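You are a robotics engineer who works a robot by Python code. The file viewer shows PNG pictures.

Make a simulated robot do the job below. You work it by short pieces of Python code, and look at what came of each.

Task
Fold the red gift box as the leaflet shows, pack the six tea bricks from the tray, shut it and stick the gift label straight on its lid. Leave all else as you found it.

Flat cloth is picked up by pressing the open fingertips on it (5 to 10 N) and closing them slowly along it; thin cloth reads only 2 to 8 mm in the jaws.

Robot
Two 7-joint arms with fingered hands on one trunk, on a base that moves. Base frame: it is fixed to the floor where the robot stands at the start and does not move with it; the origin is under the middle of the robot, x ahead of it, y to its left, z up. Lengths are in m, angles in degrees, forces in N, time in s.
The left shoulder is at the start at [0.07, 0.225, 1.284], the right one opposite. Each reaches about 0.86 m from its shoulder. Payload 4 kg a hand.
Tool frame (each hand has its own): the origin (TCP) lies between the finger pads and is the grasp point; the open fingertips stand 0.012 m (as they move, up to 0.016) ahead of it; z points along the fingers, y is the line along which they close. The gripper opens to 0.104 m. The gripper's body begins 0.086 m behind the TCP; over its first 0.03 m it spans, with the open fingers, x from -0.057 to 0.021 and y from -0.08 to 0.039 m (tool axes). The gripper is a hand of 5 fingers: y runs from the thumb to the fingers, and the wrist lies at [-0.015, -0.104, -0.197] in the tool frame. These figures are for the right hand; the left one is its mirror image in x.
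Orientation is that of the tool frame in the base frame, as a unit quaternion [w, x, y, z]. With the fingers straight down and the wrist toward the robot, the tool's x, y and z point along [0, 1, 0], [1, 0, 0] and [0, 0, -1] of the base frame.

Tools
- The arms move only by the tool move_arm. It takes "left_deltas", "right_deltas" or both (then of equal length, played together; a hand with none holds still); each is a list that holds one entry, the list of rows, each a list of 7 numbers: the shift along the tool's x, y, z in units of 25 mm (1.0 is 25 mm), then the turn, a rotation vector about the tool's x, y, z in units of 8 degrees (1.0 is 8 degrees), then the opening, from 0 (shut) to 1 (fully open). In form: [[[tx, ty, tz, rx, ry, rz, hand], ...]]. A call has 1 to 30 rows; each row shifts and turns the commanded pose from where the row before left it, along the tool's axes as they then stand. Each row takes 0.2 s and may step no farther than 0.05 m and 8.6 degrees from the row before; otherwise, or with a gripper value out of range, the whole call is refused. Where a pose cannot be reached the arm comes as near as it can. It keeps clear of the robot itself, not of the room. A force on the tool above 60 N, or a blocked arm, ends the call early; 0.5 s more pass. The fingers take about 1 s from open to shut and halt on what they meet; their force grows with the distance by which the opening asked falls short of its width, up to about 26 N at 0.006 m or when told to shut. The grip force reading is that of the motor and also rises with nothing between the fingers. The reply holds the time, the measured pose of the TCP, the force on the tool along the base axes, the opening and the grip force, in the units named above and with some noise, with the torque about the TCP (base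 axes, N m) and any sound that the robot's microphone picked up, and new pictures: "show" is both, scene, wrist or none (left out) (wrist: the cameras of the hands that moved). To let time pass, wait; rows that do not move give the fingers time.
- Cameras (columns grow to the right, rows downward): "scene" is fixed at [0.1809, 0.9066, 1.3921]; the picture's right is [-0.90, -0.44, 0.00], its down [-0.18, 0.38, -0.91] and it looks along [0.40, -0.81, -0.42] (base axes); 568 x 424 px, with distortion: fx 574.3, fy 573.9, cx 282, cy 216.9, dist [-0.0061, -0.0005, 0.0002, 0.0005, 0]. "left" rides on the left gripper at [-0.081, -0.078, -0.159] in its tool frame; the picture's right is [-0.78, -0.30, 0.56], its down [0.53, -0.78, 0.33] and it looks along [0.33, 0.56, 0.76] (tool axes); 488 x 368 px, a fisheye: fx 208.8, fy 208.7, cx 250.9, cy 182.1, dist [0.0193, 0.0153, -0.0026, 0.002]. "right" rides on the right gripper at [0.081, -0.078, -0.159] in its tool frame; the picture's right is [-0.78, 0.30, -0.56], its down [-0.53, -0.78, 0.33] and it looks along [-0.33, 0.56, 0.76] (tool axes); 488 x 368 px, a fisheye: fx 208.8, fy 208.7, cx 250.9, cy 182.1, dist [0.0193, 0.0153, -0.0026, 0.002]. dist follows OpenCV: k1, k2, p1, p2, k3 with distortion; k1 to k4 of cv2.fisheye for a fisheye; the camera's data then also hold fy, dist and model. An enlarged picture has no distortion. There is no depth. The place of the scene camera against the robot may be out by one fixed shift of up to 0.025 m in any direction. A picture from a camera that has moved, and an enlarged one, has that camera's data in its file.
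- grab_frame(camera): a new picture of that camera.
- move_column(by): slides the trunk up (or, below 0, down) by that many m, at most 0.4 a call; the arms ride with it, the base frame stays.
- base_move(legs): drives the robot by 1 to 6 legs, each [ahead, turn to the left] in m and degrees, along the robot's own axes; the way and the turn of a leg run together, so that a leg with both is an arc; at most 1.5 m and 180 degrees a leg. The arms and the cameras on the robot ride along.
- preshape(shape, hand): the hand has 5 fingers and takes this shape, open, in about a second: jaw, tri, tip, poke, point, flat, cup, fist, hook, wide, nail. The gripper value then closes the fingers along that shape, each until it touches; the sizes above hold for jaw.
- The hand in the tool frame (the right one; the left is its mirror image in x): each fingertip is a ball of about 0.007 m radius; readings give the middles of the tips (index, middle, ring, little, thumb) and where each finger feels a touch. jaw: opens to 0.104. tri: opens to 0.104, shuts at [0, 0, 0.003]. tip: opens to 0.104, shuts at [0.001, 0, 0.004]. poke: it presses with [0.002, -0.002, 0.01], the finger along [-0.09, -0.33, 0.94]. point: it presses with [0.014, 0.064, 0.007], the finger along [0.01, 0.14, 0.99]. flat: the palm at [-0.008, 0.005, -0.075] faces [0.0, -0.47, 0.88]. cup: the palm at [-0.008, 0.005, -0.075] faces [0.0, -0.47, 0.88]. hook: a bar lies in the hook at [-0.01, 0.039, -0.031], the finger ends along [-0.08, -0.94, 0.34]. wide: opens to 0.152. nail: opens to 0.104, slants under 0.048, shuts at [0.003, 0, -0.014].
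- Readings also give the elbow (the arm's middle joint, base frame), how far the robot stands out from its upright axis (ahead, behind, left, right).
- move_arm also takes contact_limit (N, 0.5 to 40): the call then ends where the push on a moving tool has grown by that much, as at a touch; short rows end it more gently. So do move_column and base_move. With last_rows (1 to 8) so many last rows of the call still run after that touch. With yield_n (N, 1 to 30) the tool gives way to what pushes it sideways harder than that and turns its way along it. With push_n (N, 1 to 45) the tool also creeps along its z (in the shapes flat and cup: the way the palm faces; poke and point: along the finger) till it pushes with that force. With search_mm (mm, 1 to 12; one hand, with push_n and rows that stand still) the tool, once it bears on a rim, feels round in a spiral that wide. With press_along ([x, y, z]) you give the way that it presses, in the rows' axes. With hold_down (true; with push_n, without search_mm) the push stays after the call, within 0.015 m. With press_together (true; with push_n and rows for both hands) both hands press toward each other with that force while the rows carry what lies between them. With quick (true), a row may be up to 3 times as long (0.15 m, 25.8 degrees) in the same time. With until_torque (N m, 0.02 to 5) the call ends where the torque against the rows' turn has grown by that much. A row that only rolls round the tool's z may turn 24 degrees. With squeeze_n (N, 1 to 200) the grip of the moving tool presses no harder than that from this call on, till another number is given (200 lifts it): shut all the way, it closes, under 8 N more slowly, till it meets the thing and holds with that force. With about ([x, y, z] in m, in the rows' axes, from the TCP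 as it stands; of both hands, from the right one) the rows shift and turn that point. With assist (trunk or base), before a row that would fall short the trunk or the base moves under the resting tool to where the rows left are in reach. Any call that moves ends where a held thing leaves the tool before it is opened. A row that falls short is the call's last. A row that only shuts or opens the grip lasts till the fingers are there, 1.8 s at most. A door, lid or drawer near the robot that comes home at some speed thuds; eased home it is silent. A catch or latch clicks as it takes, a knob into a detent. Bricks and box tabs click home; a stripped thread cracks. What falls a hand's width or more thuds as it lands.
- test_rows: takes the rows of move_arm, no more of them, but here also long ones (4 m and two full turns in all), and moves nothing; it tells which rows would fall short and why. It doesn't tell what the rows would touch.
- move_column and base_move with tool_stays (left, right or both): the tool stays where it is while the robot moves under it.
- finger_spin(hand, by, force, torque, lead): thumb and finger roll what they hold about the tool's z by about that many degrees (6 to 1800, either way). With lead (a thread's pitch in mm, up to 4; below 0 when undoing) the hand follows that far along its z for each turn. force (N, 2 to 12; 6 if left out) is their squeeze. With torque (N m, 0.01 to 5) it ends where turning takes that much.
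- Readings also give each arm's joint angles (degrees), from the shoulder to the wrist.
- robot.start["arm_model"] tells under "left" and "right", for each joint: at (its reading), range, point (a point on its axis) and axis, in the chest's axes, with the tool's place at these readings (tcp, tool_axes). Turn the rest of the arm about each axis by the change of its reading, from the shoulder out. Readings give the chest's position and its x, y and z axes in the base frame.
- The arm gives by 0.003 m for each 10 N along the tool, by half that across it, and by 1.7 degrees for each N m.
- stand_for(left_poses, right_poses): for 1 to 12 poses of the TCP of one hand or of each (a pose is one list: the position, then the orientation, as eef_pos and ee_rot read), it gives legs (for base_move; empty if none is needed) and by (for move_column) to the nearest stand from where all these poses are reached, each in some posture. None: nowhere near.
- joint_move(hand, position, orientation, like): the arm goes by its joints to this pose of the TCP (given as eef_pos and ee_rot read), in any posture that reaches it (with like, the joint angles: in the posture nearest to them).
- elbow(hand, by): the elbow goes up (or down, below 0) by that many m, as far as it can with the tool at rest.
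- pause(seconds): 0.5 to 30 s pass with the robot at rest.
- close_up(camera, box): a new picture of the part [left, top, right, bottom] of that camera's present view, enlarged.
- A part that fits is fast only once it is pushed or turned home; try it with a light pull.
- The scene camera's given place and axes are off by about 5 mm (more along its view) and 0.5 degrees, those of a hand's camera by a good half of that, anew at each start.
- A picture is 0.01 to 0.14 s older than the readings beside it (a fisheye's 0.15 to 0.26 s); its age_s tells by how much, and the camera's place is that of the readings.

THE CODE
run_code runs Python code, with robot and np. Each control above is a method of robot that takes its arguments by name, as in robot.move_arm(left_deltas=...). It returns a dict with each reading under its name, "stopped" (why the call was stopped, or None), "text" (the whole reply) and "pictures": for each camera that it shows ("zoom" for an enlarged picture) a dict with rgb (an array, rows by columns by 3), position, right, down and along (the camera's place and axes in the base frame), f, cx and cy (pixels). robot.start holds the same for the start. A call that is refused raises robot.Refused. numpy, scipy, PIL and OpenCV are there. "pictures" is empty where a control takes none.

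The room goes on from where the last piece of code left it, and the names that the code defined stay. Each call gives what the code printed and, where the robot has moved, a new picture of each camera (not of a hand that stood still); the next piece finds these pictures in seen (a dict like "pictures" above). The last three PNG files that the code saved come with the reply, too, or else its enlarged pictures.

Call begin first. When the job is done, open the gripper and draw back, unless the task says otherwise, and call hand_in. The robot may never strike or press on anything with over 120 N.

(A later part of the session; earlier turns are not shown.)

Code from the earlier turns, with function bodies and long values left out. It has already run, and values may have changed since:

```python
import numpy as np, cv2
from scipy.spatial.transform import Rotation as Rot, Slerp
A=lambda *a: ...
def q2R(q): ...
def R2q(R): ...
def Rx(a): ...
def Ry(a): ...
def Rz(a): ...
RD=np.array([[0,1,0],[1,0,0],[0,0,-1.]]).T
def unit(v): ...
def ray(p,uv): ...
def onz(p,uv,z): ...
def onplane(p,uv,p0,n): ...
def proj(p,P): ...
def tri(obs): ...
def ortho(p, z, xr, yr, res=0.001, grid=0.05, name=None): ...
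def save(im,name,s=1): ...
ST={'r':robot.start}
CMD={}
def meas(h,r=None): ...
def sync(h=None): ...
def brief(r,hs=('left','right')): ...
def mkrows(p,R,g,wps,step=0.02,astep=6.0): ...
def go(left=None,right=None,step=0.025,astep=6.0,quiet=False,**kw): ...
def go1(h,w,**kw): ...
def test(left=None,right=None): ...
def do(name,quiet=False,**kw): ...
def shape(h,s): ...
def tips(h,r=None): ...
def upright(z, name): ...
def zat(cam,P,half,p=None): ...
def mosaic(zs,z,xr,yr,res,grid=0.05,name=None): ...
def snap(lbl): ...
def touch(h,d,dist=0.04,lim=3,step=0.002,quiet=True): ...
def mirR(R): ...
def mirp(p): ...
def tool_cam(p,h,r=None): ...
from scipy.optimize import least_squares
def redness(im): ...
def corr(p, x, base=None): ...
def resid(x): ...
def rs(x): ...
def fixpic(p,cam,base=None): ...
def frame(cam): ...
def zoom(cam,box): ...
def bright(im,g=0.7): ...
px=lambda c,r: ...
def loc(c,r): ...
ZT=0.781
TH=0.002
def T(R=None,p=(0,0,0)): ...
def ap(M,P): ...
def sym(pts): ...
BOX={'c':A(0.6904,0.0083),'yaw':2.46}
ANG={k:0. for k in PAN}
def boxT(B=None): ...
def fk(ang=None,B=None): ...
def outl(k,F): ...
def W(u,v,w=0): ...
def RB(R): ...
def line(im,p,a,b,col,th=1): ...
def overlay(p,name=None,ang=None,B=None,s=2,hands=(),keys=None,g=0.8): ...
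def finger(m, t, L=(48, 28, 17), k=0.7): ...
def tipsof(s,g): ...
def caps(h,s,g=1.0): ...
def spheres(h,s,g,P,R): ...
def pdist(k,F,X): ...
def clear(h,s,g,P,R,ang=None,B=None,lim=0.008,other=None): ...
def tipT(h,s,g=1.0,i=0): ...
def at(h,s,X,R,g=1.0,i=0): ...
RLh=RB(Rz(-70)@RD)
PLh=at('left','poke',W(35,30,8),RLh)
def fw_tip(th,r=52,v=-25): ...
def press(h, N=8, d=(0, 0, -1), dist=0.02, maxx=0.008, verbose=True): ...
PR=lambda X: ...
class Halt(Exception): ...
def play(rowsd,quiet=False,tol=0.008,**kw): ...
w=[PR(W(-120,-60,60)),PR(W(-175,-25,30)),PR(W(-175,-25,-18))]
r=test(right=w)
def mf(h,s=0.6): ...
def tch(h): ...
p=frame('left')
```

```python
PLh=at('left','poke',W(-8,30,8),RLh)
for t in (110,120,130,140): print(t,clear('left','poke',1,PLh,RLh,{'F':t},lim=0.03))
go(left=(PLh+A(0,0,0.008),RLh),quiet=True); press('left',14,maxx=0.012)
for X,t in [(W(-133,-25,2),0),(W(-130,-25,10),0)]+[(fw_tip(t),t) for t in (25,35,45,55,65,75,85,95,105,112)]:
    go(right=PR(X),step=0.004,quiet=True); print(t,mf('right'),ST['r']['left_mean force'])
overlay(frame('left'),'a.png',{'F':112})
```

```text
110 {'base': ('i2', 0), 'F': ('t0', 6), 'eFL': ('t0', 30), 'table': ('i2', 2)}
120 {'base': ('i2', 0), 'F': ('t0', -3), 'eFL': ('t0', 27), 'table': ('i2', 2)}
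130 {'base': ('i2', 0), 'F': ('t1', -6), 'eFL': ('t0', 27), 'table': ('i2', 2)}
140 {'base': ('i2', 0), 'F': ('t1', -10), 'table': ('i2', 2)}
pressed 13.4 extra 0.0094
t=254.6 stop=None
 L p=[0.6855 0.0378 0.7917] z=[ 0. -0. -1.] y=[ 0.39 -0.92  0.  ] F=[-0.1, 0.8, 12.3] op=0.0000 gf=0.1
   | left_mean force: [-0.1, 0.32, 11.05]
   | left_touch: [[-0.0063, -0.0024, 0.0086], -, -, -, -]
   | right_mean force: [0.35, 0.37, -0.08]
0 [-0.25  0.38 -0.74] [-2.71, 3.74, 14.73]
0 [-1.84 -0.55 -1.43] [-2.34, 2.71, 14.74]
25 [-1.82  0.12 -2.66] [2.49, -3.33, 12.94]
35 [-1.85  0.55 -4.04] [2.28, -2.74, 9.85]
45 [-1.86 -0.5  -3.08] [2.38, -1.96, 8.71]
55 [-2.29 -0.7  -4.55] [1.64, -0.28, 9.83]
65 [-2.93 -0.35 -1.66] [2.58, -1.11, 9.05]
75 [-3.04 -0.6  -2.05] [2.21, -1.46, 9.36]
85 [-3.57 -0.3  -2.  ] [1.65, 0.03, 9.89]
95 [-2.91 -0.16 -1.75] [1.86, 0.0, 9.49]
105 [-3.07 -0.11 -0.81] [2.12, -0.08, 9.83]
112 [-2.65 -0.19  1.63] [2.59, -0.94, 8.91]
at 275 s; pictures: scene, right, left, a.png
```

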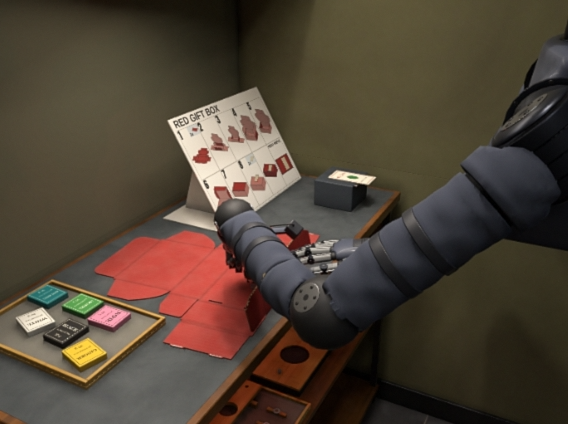

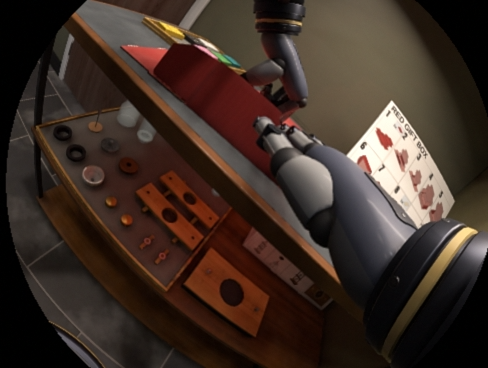

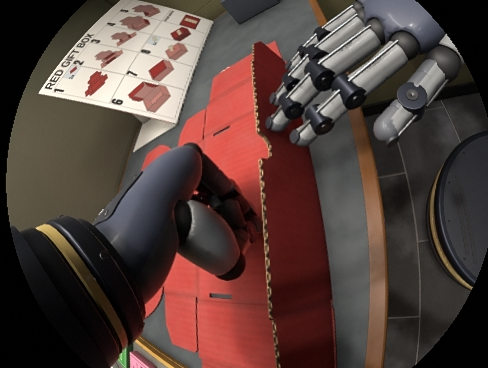

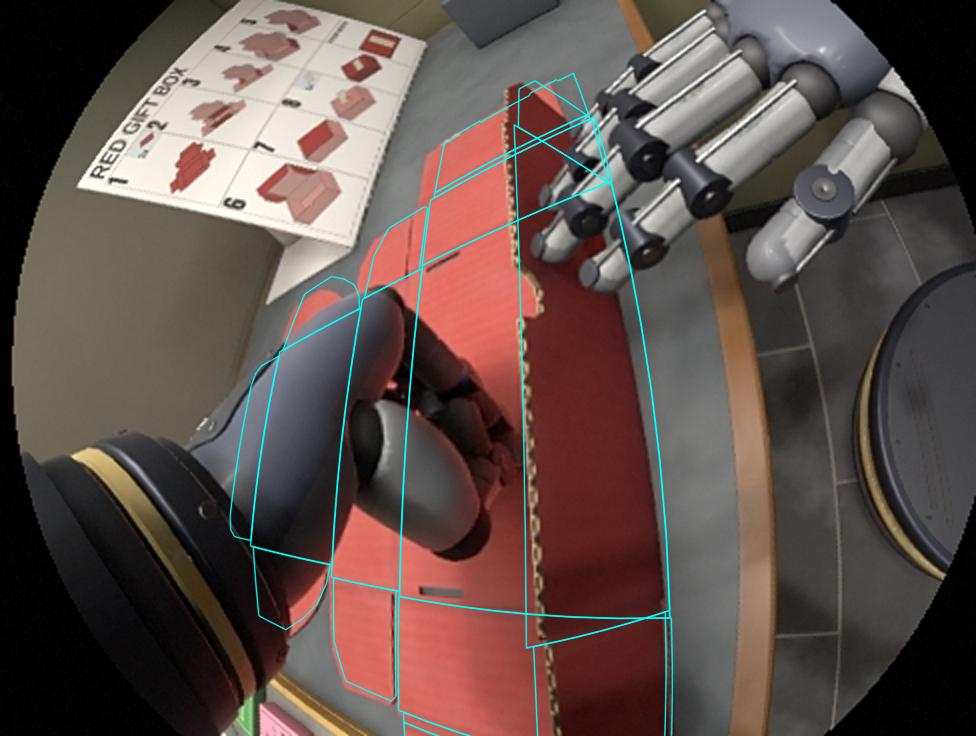

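```python
go(right=[PR(fw_tip(100)),PR(fw_tip(85)),PR(W(-130,-25,55))],step=0.005,quiet=True); print(mf('right',1.5),ST['r']['left_mean force'])
go(left=(CMD['left'][0]+A(0,0,0.02),RLh),step=0.005,quiet=True)
do('pause',quiet=True,seconds=2)
pL=frame('left'); pR=frame('right'); pS=frame('scene')
overlay(pL,'a.png',{'F':80}); overlay(pR,'b.png',{'F':80}); overlay(zat('scene',W(0,100,0),90),'c.png',{'F':80})
```

```text
[ 0.06  0.1  -0.06] [2.32, -1.42, 8.91]
at 284 s; pictures: scene, right, left, a.png, b.png, c.png
```

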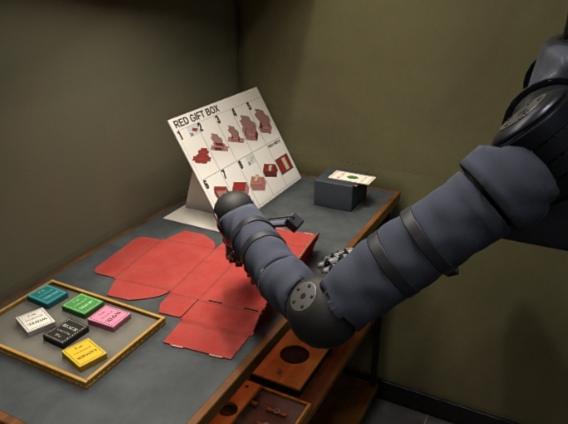

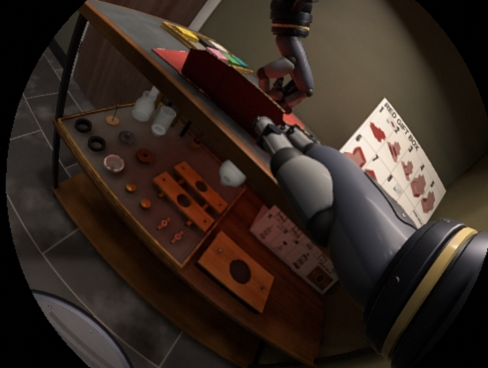

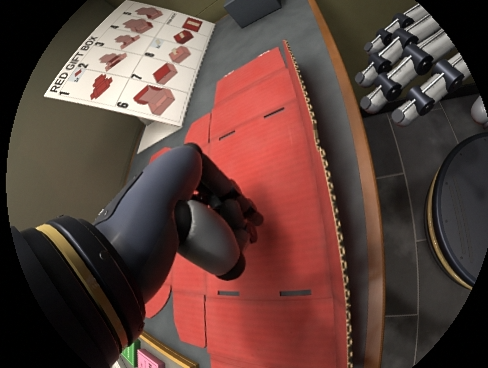

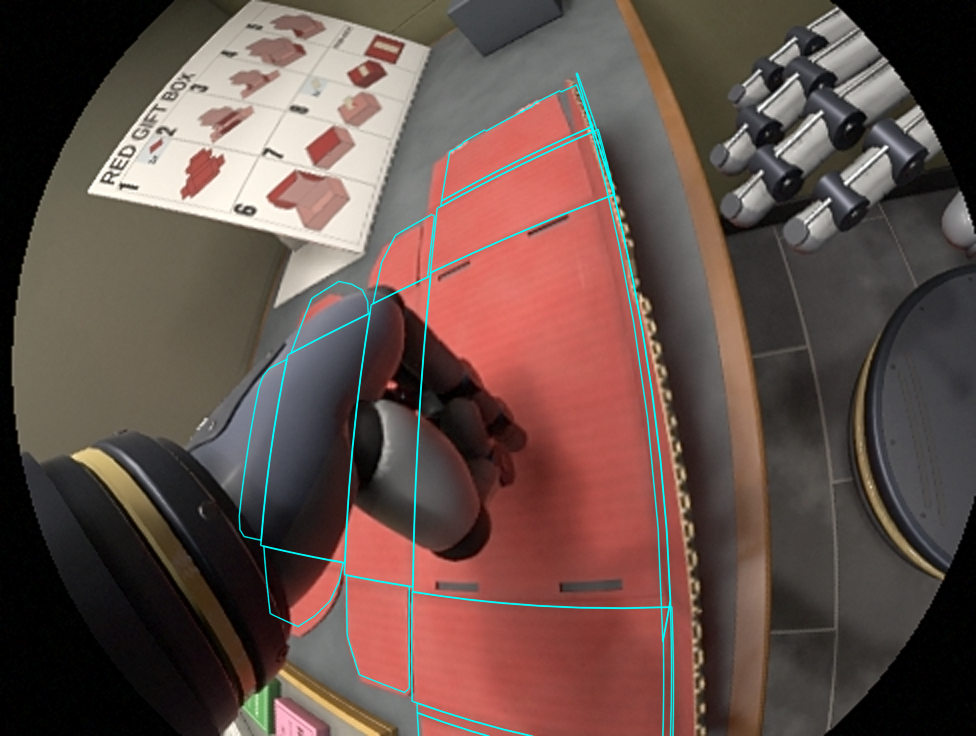

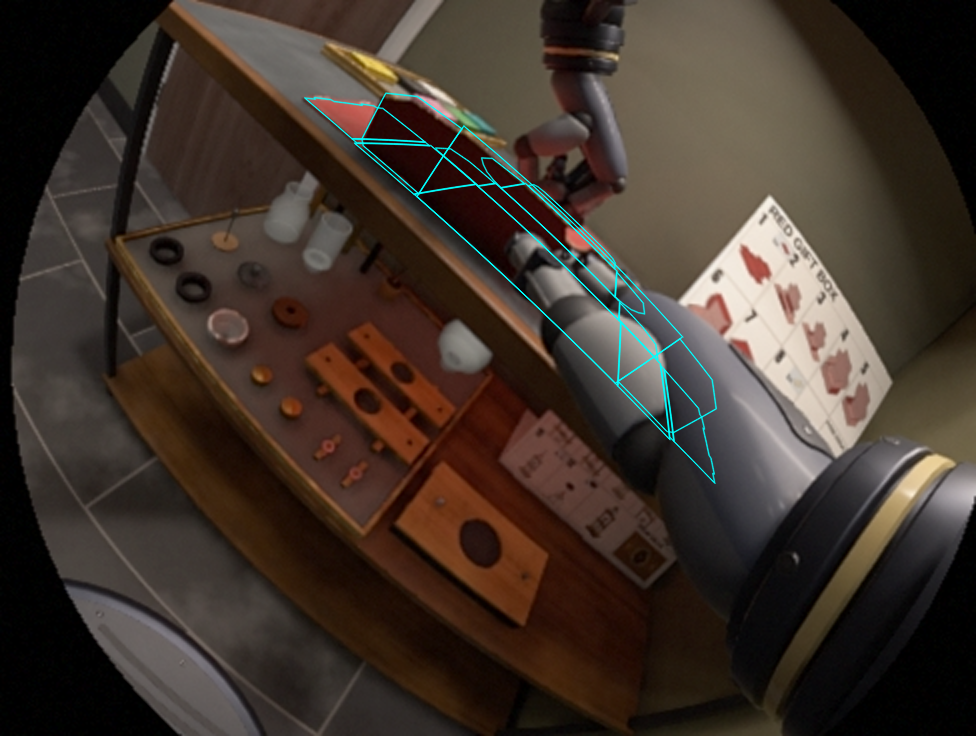

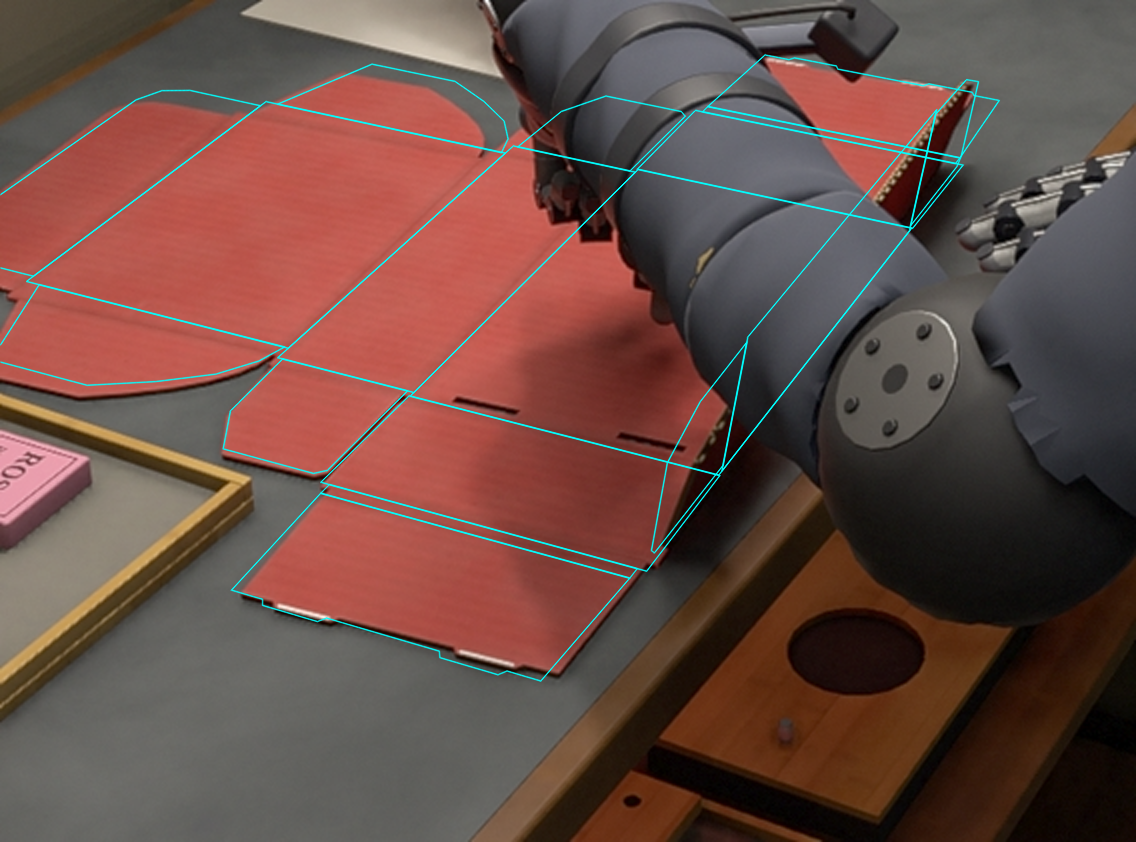

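```python
lib6=r'''
SLOT={'LB':(37.7,101.6),'LF':(-37.7,101.6),'RB':(37.7,-101.6),'RF':(-37.7,-101.6)}
def fit(obs,free,s=2,apply=True):
    # obs: (pic,(col,row) in s-times picture, panel, point) or (.., panel, pointA, pointB) for an edge
    def un(x):
        B=dict(BOX); B['c']=BOX['c'].copy(); a=dict(ANG)
        for n,v in zip(free,x):
            if n=='x': B['c'][0]+=v/1000
            elif n=='y': B['c'][1]+=v/1000
            elif n=='z': B['z']=B.get('z',ZT+TH/2)+v/1000
            elif n in ('yaw','pitch','roll'): B[n]=B.get(n,0)+v
            else: a[n]+=v
        return a,B
    def rs(x):
        a,B=un(x); F=fk(a,B); out=[]
        for o in obs:
            p=o[0]; d=ray(p,[(A(o[1])+0.5)/s-0.5])[0]; c=A(p['position'])
            Ps=[ap(F[o[2]],A(list(q)+[0]*(3-len(q)))/1000)-c for q in o[3:]]
            if len(Ps)==1:
                e=Ps[0]-d*(Ps[0]@d); out+=[e@p['right']*1000,e@p['down']*1000]
            else:
                n=unit(np.cross(d,Ps[1]-Ps[0])); out.append(Ps[0]@n*1000)
        return np.concatenate([out,A(x)*0.005])
    r=least_squares(rs,np.zeros(len(free)),loss='soft_l1'); a,B=un(r.x)
    print('fit',{n:round(float(a[n]),1) for n in free if n in a},B['c'].round(4),{k:round(float(v),3) for k,v in B.items() if k!='c'},'res',r.fun[:-len(free)].round(1))
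    if apply: ANG.update(a); BOX.update(B)
    return a,B
def slot(p,uv,n): return (p,uv,'base',SLOT[n]+(1,))
'''
open('lib6.py','w').write(lib6); exec(lib6)
ANG['F']=78
top=((67.5,-100),(67.5,100))
fit([slot(pL,(454,270),'RB'),slot(pL,(547,225),'RF'),slot(pL,(457,587),'LB'),slot(pL,(591,586),'LF'),(pL,(689,580),'F')+top,(pL,(670,430),'F')+top,(pL,(614,205),'F')+top],['x','y','yaw','F'])
PLh=at('left','poke',W(8,30,8),RLh)
for t in (110,120,130,140): print(t,clear('left','poke',1,PLh,RLh,{'F':t},lim=0.03))
go(left=(PLh+A(0,0,0.008),RLh),quiet=True); press('left',8)
for X,t in [(fw_tip(t),t) for t in (75,85,95,105,115,122)]:
    go(right=PR(X),step=0.005,quiet=True); print(t,mf('right'),ST['r']['left_mean force'])
pL0=frame('left'); overlay(pL0,'a.png',{'F':120})
go(right=[PR(fw_tip(110)),PR(fw_tip(95)),PR(W(-125,-25,55))],step=0.005,quiet=True); do('pause',quiet=True,seconds=1)
pL=frame('left'); overlay(pL,'b.png',{'F':90})
```

```text
fit {'F': 72.9} [0.6959 0.0079] {'yaw': 5.457} res [-0.7 -0.3  0.4 -0.5 -0.4  0.3  0.2  0.2  0.4 -0.2 -0.1]
110 {'base': ('i2', 0), 'F': ('t0', 24), 'table': ('i2', 2)}
120 {'base': ('i2', 0), 'F': ('t0', 14), 'table': ('i2', 2)}
130 {'base': ('i2', 0), 'F': ('t0', 8), 'table': ('i2', 2)}
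140 {'base': ('i2', 0), 'F': ('t1', 5), 'table': ('i2', 2)}
pressed 7.7 extra 0.0047
t=291.5 stop=None
 L p=[0.703  0.0405 0.7936] z=[ 0. -0. -1.] y=[ 0.39 -0.92  0.  ] F=[-1.2, 1.9, 7.5] op=0.0000 gf=0.0
   | left_mean force: [-1.83, 2.04, 7.62]
   | left_touch: [[-0.005, 0.004, 0.011], -, -, -, -]
   | right_mean force: [-0.06, -0.18, 0.32]
75 [-1.08  0.58 -0.15] [-0.16, 0.32, 7.67]
85 [-1.24  0.17 -0.91] [0.07, 0.42, 8.24]
95 [-2.39 -0.5  -0.65] [0.28, 0.03, 7.29]
105 [-2.35  0.19  1.14] [0.55, -0.18, 6.73]
115 [-1.91 -0.42  1.99] [-0.08, 0.61, 7.65]
122 [-2.92 -0.55  1.93] [0.78, -0.3, 7.48]
at 307 s; pictures: scene, right, left, a.png, b.png
```

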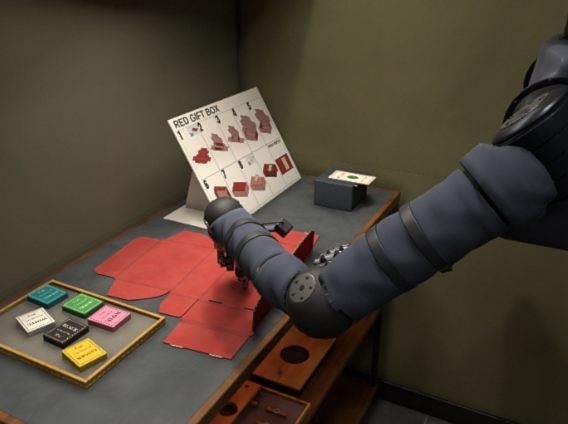

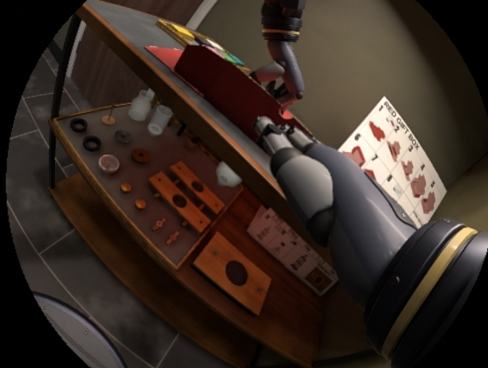

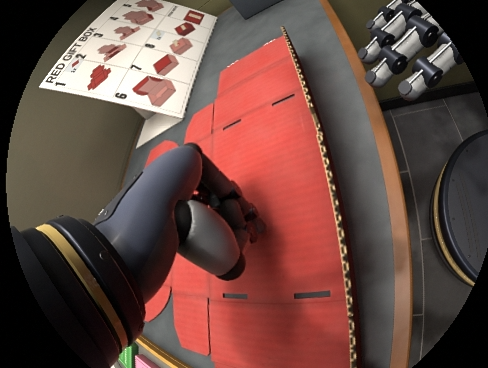

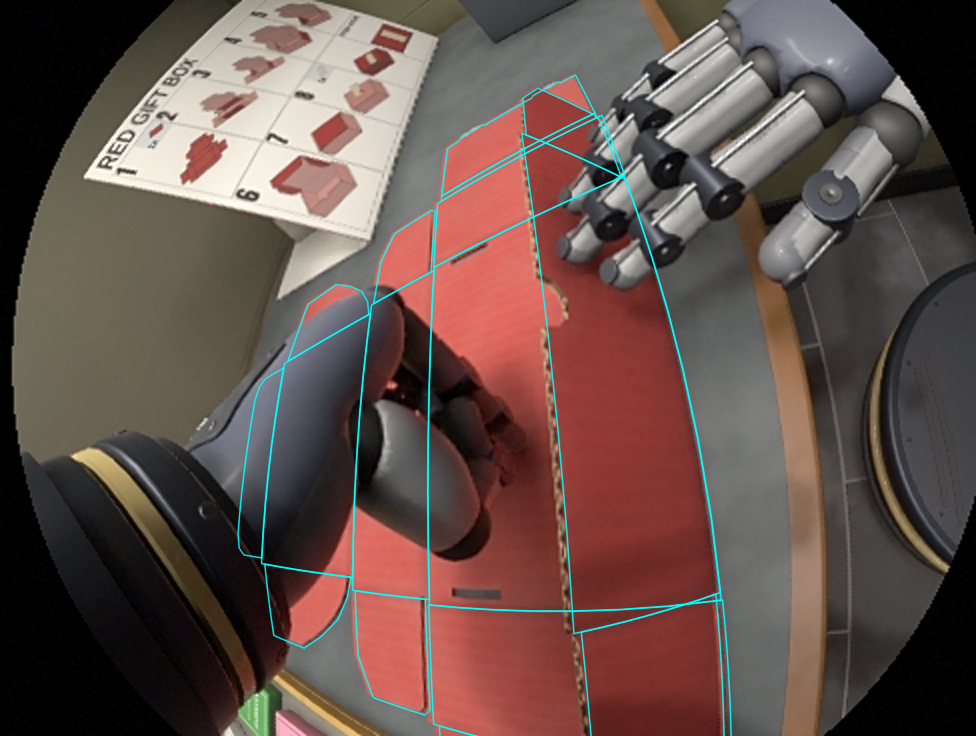

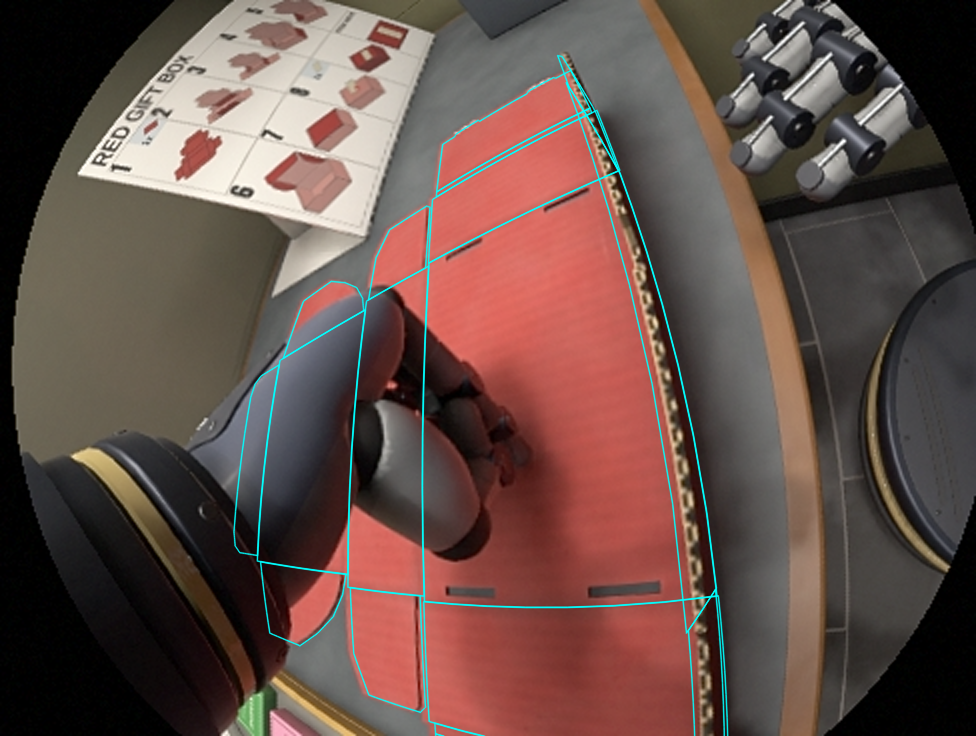

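```python
lib7=r'''
AM=robot.start['arm_model']
def afk(h,q):
    m=AM[h]; Rm=np.eye(3); t=np.zeros(3); J=[]
    for i in range(7):
        ax=A(m['axis'][i]); pt=A(m['point'][i]); J.append((Rm@ax,Rm@pt+t))
        Ri=Rot.from_rotvec(ax*np.radians(q[i]-m['at'][i])).as_matrix(); t=t+Rm@(pt-Ri@pt); Rm=Rm@Ri
    return Rm@A(m['tcp'])+t,Rm@A(m['tool_axes']).T,J
def chest():
    r=ST['r']; return A(r['chest position']),A(r['chest axes']).T
def ik(h,P,R,q0=None,ch=None,it=80):
    c,C=ch or chest(); P=C.T@(A(P)-c); R=C.T@R; lim=A(AM[h]['range']); q=A(q0 if q0 is not None else ST['r'][h+'_joint angles'])
    mid=lim.mean(1); hw=(lim[:,1]-lim[:,0])/2
    for k in range(it):
        p,Rr,J=afk(h,q); e=np.r_[P-p,Rot.from_matrix(R@Rr.T).as_rotvec()*0.2]
        Jm=np.stack([np.r_[np.cross(a,p-o),a*0.2] for a,o in J],1)
        Ji=Jm.T@np.linalg.inv(Jm@Jm.T+1e-4*np.eye(6)); g=-((q-mid)/hw)**7*0.15
        dq=Ji@e+((np.eye(7)-Ji@Jm)@g if k<it-8 else 0); dq*=min(1,0.25/max(1e-9,np.abs(dq).max()))
        q=np.clip(q+np.degrees(dq),lim[:,0]+1,lim[:,1]-1)
    p,Rr,J=afk(h,q); er=np.linalg.norm(P-p)+0.2*np.linalg.norm(Rot.from_matrix(R@Rr.T).as_rotvec())
    return q,er,np.minimum(q-lim[:,0],lim[:,1]-q).min(),c+C@J[3][1],c+C@J[5][1]
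def ikpath(h,ws,ch=None,q0=None):
    q=q0
    for w in ws:
        q,er,mg,el,wr=ik(h,w[0],w[1],q,ch); print('  q',q.round(0),'err %.3f margin %.0f'%(er,mg),'elbow',el.round(2),'wrist',wr.round(2))
    return q
def ok(left=None,right=None):
    import io,contextlib
    with contextlib.redirect_stdout(io.StringIO()): r=test(left,right)
    g=r['text'].startswith('every row')
    if not g: print(r['text'])
    return g
'''
open('lib7.py','w').write(lib7); exec(lib7)
for h in ('left','right'):
    c,C=chest(); p,R,J=afk(h,ST['r'][h+'_joint angles']); print(c+C@p,meas(h)[0],c+C@J[3][1],ST['r'][h+'_elbow'])
fit([slot(pL,(464,250),'RB'),slot(pL,(567,200),'RF'),slot(pL,(470,592),'LB'),slot(pL,(624,590),'LF'),(pL,(696,580),'F')+top,(pL,(677,430),'F')+top,(pL,(608,180),'F')+top],['x','y','yaw','F'])
# plan: left jaw, palm up, behind the back wall / lid
B2={'c':A(0.6175,0.025),'yaw':-1.3}
def backpose(th,r,v,tilt=28,dip=20,lag=0,B=B2):
    Fb=fk({'B':th},B)['B']; Fr=fk({'B':th-lag},B)['B'][:3,:3]
    R0=np.stack([-Fr[:,0],-Fr[:,2],-Fr[:,1]],1)   # x to the crease, y behind the panel, z toward -v
    R=R0@Ry(dip)@Rx(tilt)
    return at('left','jaw',ap(Fb,A(r,v,-8)/1000),R),R
print(np.linalg.det(backpose(90,58,90)[1]))
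for ch in [(A(0.12,0,1.205),np.eye(3)),(A(0.2,0,1.15),np.eye(3))]:
    ws=[]
    for th,r,v,tl,dp,lag in [(15,115,85,22,-20,0),(30,115,85,25,-10,0),(50,115,85,28,0,0),(70,115,85,28,10,0),(85,115,85,28,15,0),(55,58,92,28,20,0),(90,58,92,30,25,5),(124,58,92,25,30,30)]:
        P,R=backpose(th,r,v,tl,dp,lag); ws.append((P,R))
        if ch[0][0]<0.15: print(th,r,clear('left','jaw',1,P,R,{'B':th},B2,lim=0.02))
    ikpath('left',ws,ch)
```

```text
[0.7029 0.0404 0.7905] [0.7032 0.0404 0.7904] [0.4213 0.32   0.9917] [0.4238, 0.3206, 0.993]
[ 0.4845 -0.047   0.7799] [ 0.4858 -0.0464  0.7812] [ 0.2652 -0.4154  0.9477] [0.2654, -0.413, 0.9445]
fit {'F': 85.8} [0.6973 0.0084] {'yaw': 5.253} res [ 0.1  0.1 -0.2  0.4  0.3 -0.1  0.1 -0.2 -0.1 -0.6  0.7]
0.9999999999999999
15 115 {'B': ('l2', 6), 'eBL': ('palm', -12), 'lid': ('m2', 0), 'fL': ('i2', 6), 'table': ('m0', -8)}
30 115 {'B': ('l2', 7), 'eBL': ('palm', -9), 'lid': ('m2', 0), 'fL': ('i2', 6), 'table': ('l0', -6)}
50 115 {'B': ('l2', 9), 'eBL': ('palm', 6), 'lid': ('m2', 0), 'fL': ('i2', 6)}
70 115 {'B': ('r2', 10), 'eBL': ('l2', 10), 'lid': ('m2', 0), 'fL': ('r2', 3)}
85 115 {'B': ('r2', 10), 'eBL': ('l2', 11), 'lid': ('m2', 0), 'fL': ('r2', 2)}
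55 58 {'B': ('m2', 0), 'eBL': ('r2', 2), 'SL': ('l2', 17), 'lid': ('i2', 4), 'fL': ('i2', 7), 'table': ('l1', -4)}
90 58 {'B': ('m2', -2), 'eBL': ('r2', 0), 'SL': ('l2', 17), 'lid': ('i2', 4), 'fL': ('i2', 7), 'table': ('l2', 15)}
124 58 {'base': ('r2', 17), 'B': ('m2', -8), 'eFL': ('t2', 5), 'eBL': ('r2', -7), 'SL': ('l2', 13), 'lid': ('i2', 4), 'fL': ('i2', 7), 'table': ('l2', 15)}
  q [ 169.  -22.  -43.    3.   87.  -96. -171.] err 1.089 margin 1 elbow [0.23 0.09 1.5 ] wrist [ 0.29 -0.02  1.79]
  q [ 169.  -22.  -36.    3.   94. -107. -171.] err 1.119 margin 1 elbow [0.23 0.09 1.5 ] wrist [ 0.29 -0.02  1.79]
  q [ 169.  -22.  -44.    3.   85. -111. -171.] err 1.157 margin 1 elbow [0.23 0.09 1.5 ] wrist [ 0.29 -0.03  1.79]
  q [ 169.  -22.  -43.    3.   86.  -99. -171.] err 1.213 margin 1 elbow [0.23 0.09 1.5 ] wrist [ 0.29 -0.02  1.79]
  q [ 169.  -22.  -36.    3.   93. -107. -171.] err 1.238 margin 1 elbow [0.23 0.09 1.5 ] wrist [ 0.29 -0.02  1.79]
  q [ 169.  -22.  -43.    3.   85. -112. -171.] err 1.220 margin 1 elbow [0.23 0.09 1.5 ] wrist [ 0.29 -0.02  1.79]
  q [ 169.  -22.  -44.    3.   84.  -99. -171.] err 1.312 margin 1 elbow [0.23 0.09 1.5 ] wrist [ 0.29 -0.03  1.79]
  q [ 169.  -22.  -36.    3.   92. -107. -171.] err 1.314 margin 1 elbow [0.23 0.09 1.5 ] wrist [ 0.29 -0.02  1.79]
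  q [ 17.  24. -12.  77. 105. -63.  81.] err 0.000 margin 47 elbow [0.38 0.35 0.87] wrist [0.69 0.33 0.85]
  q [ 22.  21.  -8.  70. 107. -77.  62.] err 0.000 margin 38 elbow [0.4  0.34 0.87] wrist [0.71 0.35 0.86]
  q [ 25.  25. -11.  71. 111. -83.  43.] err 0.000 margin 32 elbow [0.41 0.36 0.89] wrist [0.72 0.36 0.88]
  q [ 23.  31. -14.  83. 110. -81.  30.] err 0.000 margin 34 elbow [0.4  0.39 0.89] wrist [0.7  0.36 0.93]
  q [ 17.  35. -12.  94. 108. -76.  20.] err 0.000 margin 39 elbow [0.37 0.41 0.89] wrist [0.67 0.36 0.95]
  q [ 31.  35. -29.  72. 112. -84.  36.] err 0.000 margin 31 elbow [0.43 0.41 0.92] wrist [0.73 0.36 0.91]
  q [ 19.  41. -22.  92. 106. -73.  17.] err 0.000 margin 42 elbow [0.37 0.44 0.92] wrist [0.67 0.36 0.93]
  q [  5.  45. -15. 108.  97. -61.  15.] err 0.000 margin 36 elbow [0.31 0.45 0.91] wrist [0.6  0.34 0.94]
at 307 s; pictures: none, as the robot has not moved
```

```python
_ik=ik
def ik(h,P,R,q0=None,ch=None,it=60):
    best=_ik(h,P,R,q0,ch,it)
    if best[1]>0.002:
        for q in ([30,40,-30,90,0,-60,0],[30,40,-30,90,90,-60,0],[30,40,-30,90,-90,-60,0],[30,40,-30,90,60,-60,90]):
            b=_ik(h,P,R,q,ch,it)
            if b[1]<best[1]-1e-4: best=b
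            if best[1]<0.002: break
    return best
def tiltB(th,B=B2):
    # base rotated up by th about the back crease, back wall flat
    T0=boxT(B); hp=ap(T0,A(0.0715,0,0)); c=hp+T0[:3,:3]@Ry(th)@A(-0.0715,0,0)
    return {'c':c[:2],'z':c[2],'yaw':B['yaw'],'pitch':th}
def W2(u,v,w,B=B2): return ap(boxT(B),A(u,v,w)/1000)
res=[]
for s,g in (('point',1),('poke',1),('tri',0)):
  for yaw in (-80,-95,-110,-125):
    for pit in (0,-15,-30,-45):
      for roll in (0,-15,-30,-45):
        R=Rz(yaw)@Ry(pit)@Rx(roll)@RD; X=W2(71.5+28,80,8); P=at('left',s,X,R,g)
        Xs,r,N=spheres('left',s,g,P,R); m=1
        for th in (70,85,95):
            F=fk({'B':th},tiltB(th)); m=min(m,min((pdist(k,F,Xs)-r).min() for k in ('base','F','eFL','SL','IL','sL')))
        far=np.linalg.norm(Xs-X,axis=1)>0.028; tb=(Xs[far,2]-r[far]-ZT-0.002).min()
        res.append((round(min(m,tb)*1000),round(m*1000),round(tb*1000),s,yaw,pit,roll))
res.sort(reverse=True)
for a in res[:25]: print(a)
```

```text
(19, 19, 21, 'point', -110, 0, -15)
(19, 19, 21, 'point', -125, 0, -15)
(18, 18, 18, 'point', -125, -15, 0)
(15, 19, 15, 'poke', -110, -30, -30)
(15, 17, 15, 'poke', -125, -30, -30)
(15, 16, 15, 'poke', -95, -30, -30)
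(15, 15, 17, 'poke', -125, -15, -30)
(14, 16, 14, 'poke', -110, 0, -30)
(14, 14, 16, 'poke', -125, -30, -15)
(13, 13, 21, 'point', -95, 0, -15)
(11, 11, 16, 'poke', -110, -30, -15)
(11, 11, 14, 'poke', -125, 0, -30)
(11, 11, 11, 'tri', -110, -15, -15)
(11, 11, 11, 'tri', -125, -15, -15)
(10, 10, 17, 'poke', -95, -15, -30)
(9, 9, 28, 'point', -125, 0, 0)
(9, 9, 17, 'poke', -110, -15, -30)
(8, 19, 8, 'point', -110, -15, -15)
(8, 19, 8, 'point', -125, -15, -15)
(8, 16, 8, 'tri', -125, -15, -30)
(8, 13, 8, 'tri', -95, -15, -30)
(8, 12, 8, 'tri', -110, -15, -30)
(8, 8, 24, 'poke', -125, -15, -15)
(8, 8, 14, 'poke', -95, 0, -30)
(7, 19, 7, 'point', -95, 0, -30)
at 307 s; pictures: none, as the robot has not moved
```

```python
go(left=(CMD['left'][0]+A(0,0,0.07),RLh),step=0.01,quiet=True)
RRf2=Rz(40)@Ry(-22)@RD
w=[(at('right','flat',A(0.52,-0.12,0.84),RRf2,i=1),RRf2)]
assert ok(right=w); go(right=w,quiet=True)
shape('left','jaw'); 
Rs=RB(Rz(-75)@RD); Ps=W(15,0,11)
go(left=(Ps+A(0,0,0.05),Rs,0.8),quiet=True); print(clear('left','jaw',0.8,Ps,Rs,lim=0.03))
go(left=(Ps+A(0,0,0.008),Rs),quiet=True); press('left',5)
T0=boxT(); T1=boxT(B2); P,R=CMD['left']; D=T1@np.linalg.inv(T0)
go(left=(ap(D,P),D[:3,:3]@R),step=0.005,astep=1)
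go(left=(CMD['left'][0]+A(0,0,0.05),CMD['left'][1]),step=0.008,quiet=True)
BOX.update({'c':B2['c'].copy(),'yaw':B2['yaw']}); do('pause',quiet=True,seconds=0.5)
pL=frame('left'); overlay(pL,'a.png')
```

```text
{'base': ('m2', -1), 'B': ('r2', 12), 'table': ('m2', 1)}
pressed 4.1 extra 0.0034
t=319.9 stop=None
 L p=[0.7136 0.0106 0.7943] z=[ 0.01 -0.01 -1.  ] y=[ 0.35 -0.94  0.01] F=[1.6, 1.6, 4.4] op=0.0837 gf=0.0
   | left_mean force: [1.45, 1.58, 5.02]
   | left_touch: [-, [0.0086, 0.0484, 0.0123], -, -, -]
   | right_mean force: [-0.19, 0.07, 0.14]
t=323.9 stop=None
 L p=[0.6347 0.0241 0.7941] z=[ 0.01 -0.01 -1.  ] y=[ 0.24 -0.97  0.01] F=[1.2, 0.0, 5.0] op=0.0826 gf=0.2
   | left_touch: [-, [0.0081, 0.0495, 0.0123], -, -, [-0.0059, -0.0502, 0.0039]]
   | left joints allow a turn about the tool's z of: [140.0, -120.0]
at 326 s; pictures: scene, right, left, a.png
```

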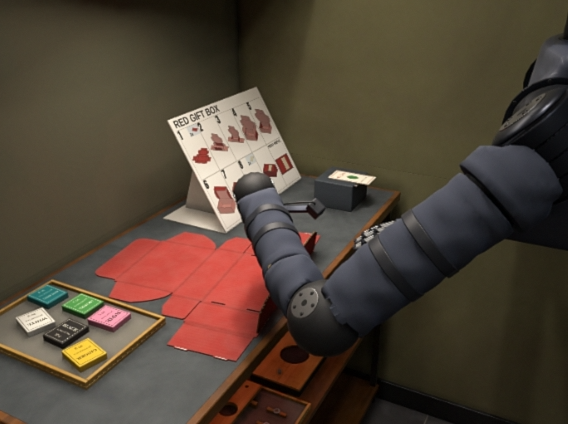

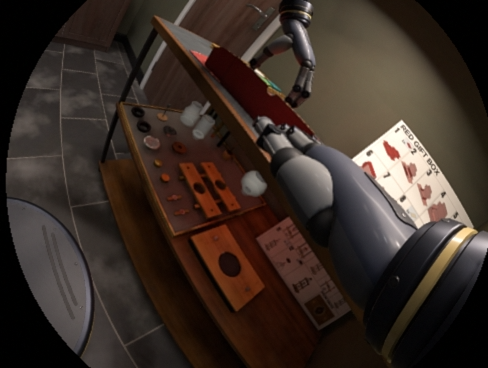

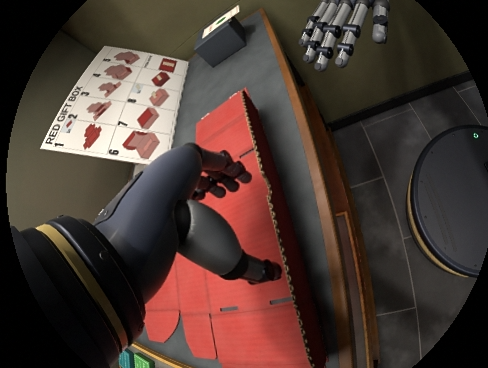

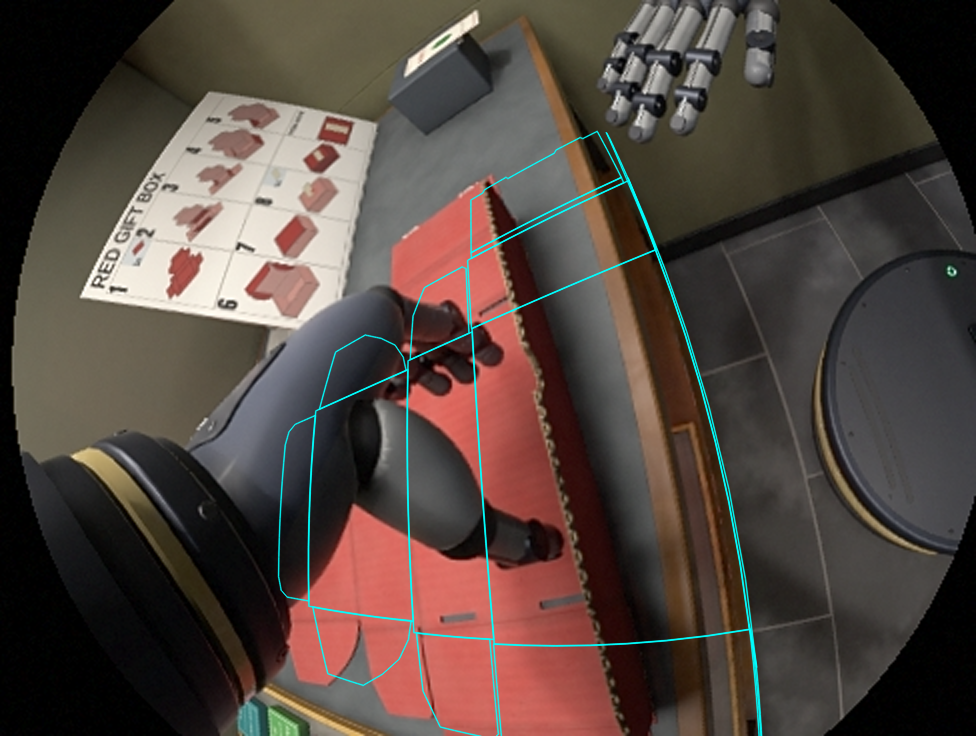

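```python
BOX.update({'c':A(0.69,0.008),'yaw':9})
go(left=((0.66,0.16,0.93),Rz(-40)@RD),quiet=True)
shape('right','jaw')
pL=frame('left'); overlay(pL,'a.png')
```

```text
at 329 s; pictures: scene, right, left, a.png
```

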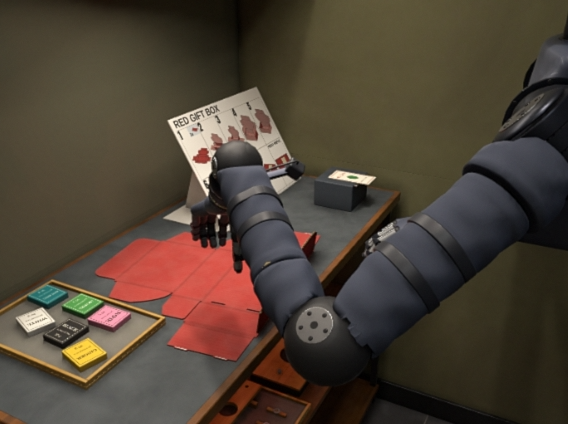

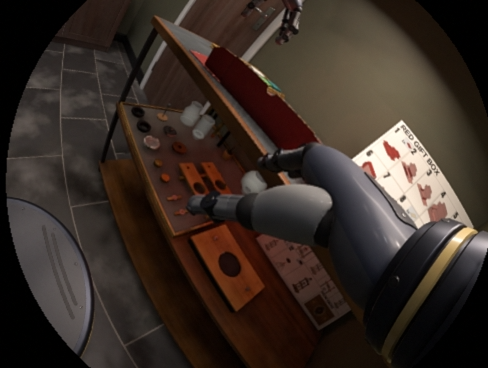

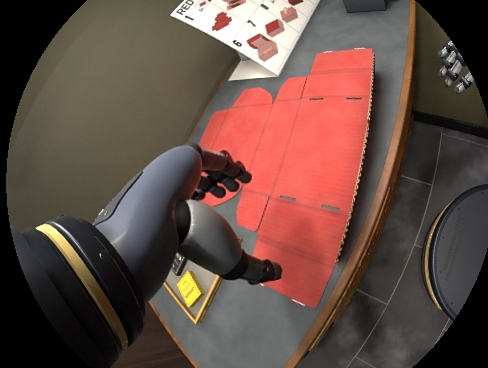

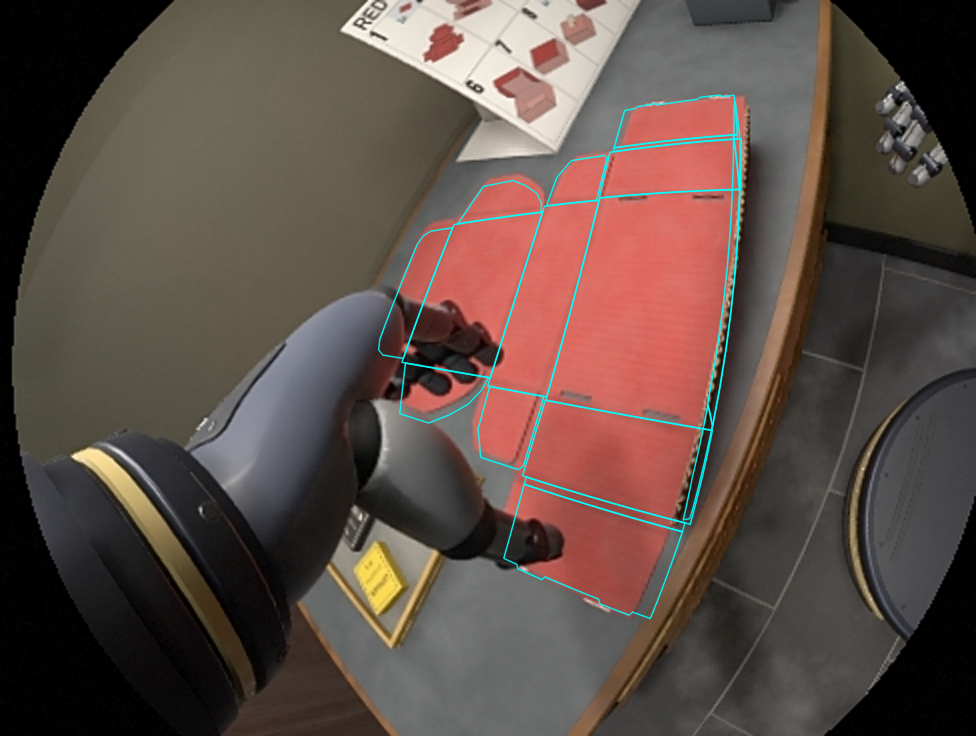

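```python
fit([slot(pL,(633,199),'RB'),slot(pL,(707,198),'RF'),slot(pL,(575,396),'LB'),slot(pL,(660,414),'LF')],['x','y','yaw'])
Rs=RB(RD); Ps=W(-74.3,0,42)
w=[(Ps+A(0,0,0.06),Rs,0.45),(Ps,Rs,0.45)]; assert ok(left=w)
go(left=w,quiet=True,step=0.015)
go(left=(None,None,0.0),squeeze_n=10)
T0=boxT(); T1=boxT(B2); P,R=CMD['left']; D=T1@np.linalg.inv(T0)
go(left=(ap(D,P),D[:3,:3]@R),step=0.005,astep=1)
BOX.update({'c':B2['c'].copy(),'yaw':B2['yaw']}); do('pause',quiet=True,seconds=0.5)
pL=frame('left'); overlay(pL,'a.png')
```

```text
fit {} [0.6907 0.0093] {'yaw': 5.929} res [-0.5 -0.5  0.3 -0.3 -0.1 -0.3  0.2  1.1]
t=334.6 stop=None
 L p=[0.6173 0.002  0.8226] z=[ 0. -0. -1.] y=[0.99 0.1  0.  ] F=[0.7, 0.4, 0.0] op=0.0016 gf=10.6
   | left_mean force: [-0.01, -0.06, 0.1]
   | left_touch: [[-0.007, -0.0013, 0.0043], -, [0.0276, -0.0017, 0.002], -, [-0.001, -0.0051, 0.0019]]
   | right_mean force: [0.1, 0.01, 0.02]
   | left joints allow a turn about the tool's z of: [230.0, -40.0]
t=338.2 stop=None
 L p=[0.5455 0.0274 0.8244] z=[ 0. -0. -1.] y=[ 1.   -0.02  0.  ] F=[0.7, -0.1, -0.3] op=0.0006 gf=10.2
   | left_touch: [[-0.0055, -0.001, 0.0051], [0.0102, -0.0016, 0.0028], [0.0267, -0.0047, 0.0007], -, [-0.0001, -0.0044, 0.0029]]
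   | left joints allow a turn about the tool's z of: [250.0, -40.0]
at 339 s; pictures: scene, right, left, a.png
```

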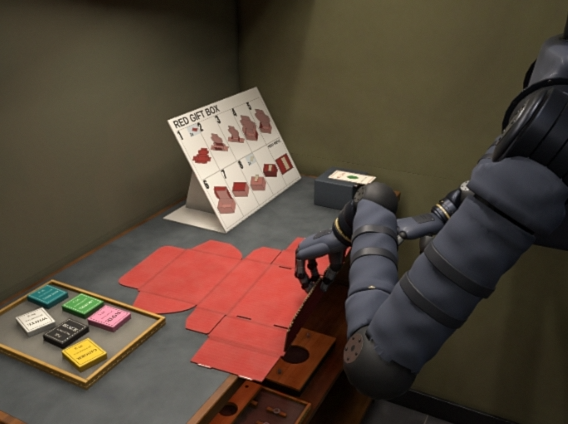

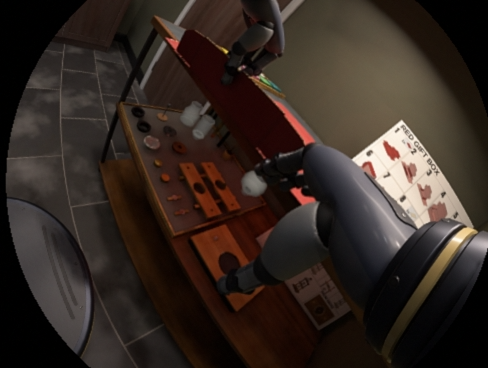

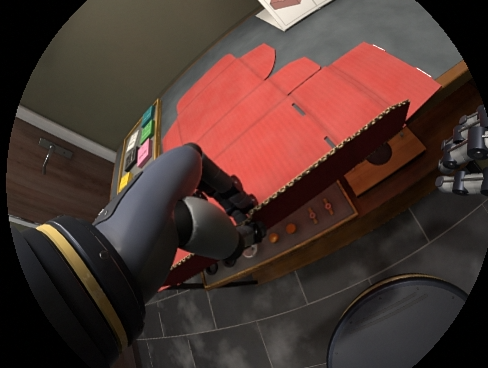

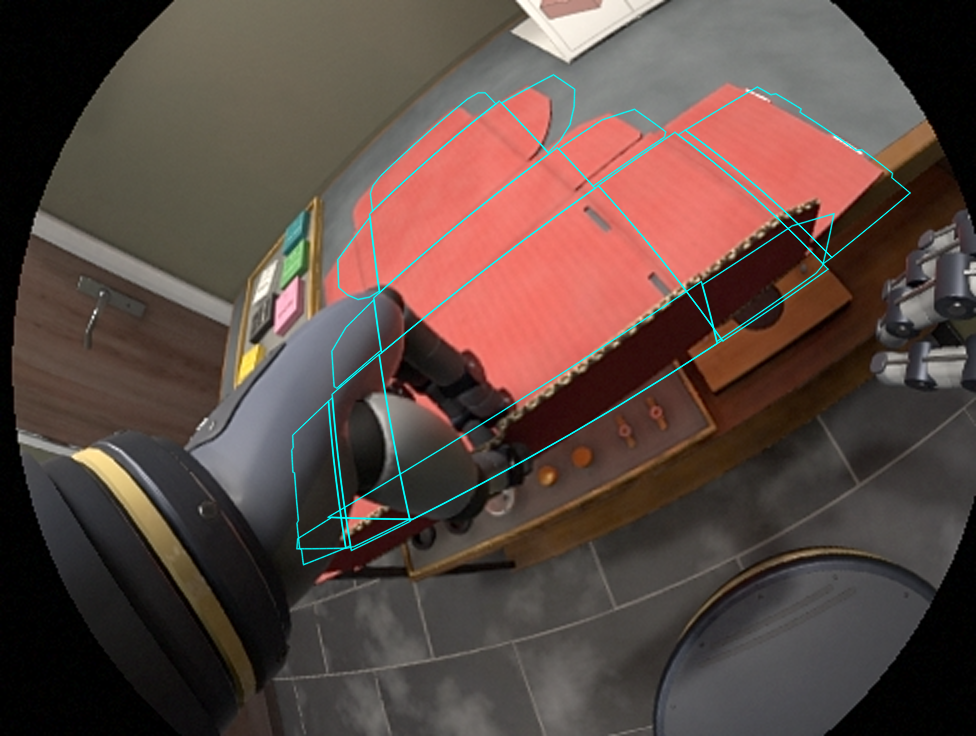

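```python
P,R=CMD['left']; go(left=(P,Rz(-12)@R),astep=1.5,quiet=True); do('pause',quiet=True,seconds=0.5)
pL=frame('left'); overlay(pL,'a.png'); pS=zat('scene',W(80,30,0),125); overlay(pS,'b.png')
```

```text
at 344 s; pictures: scene, left, a.png, b.png
```

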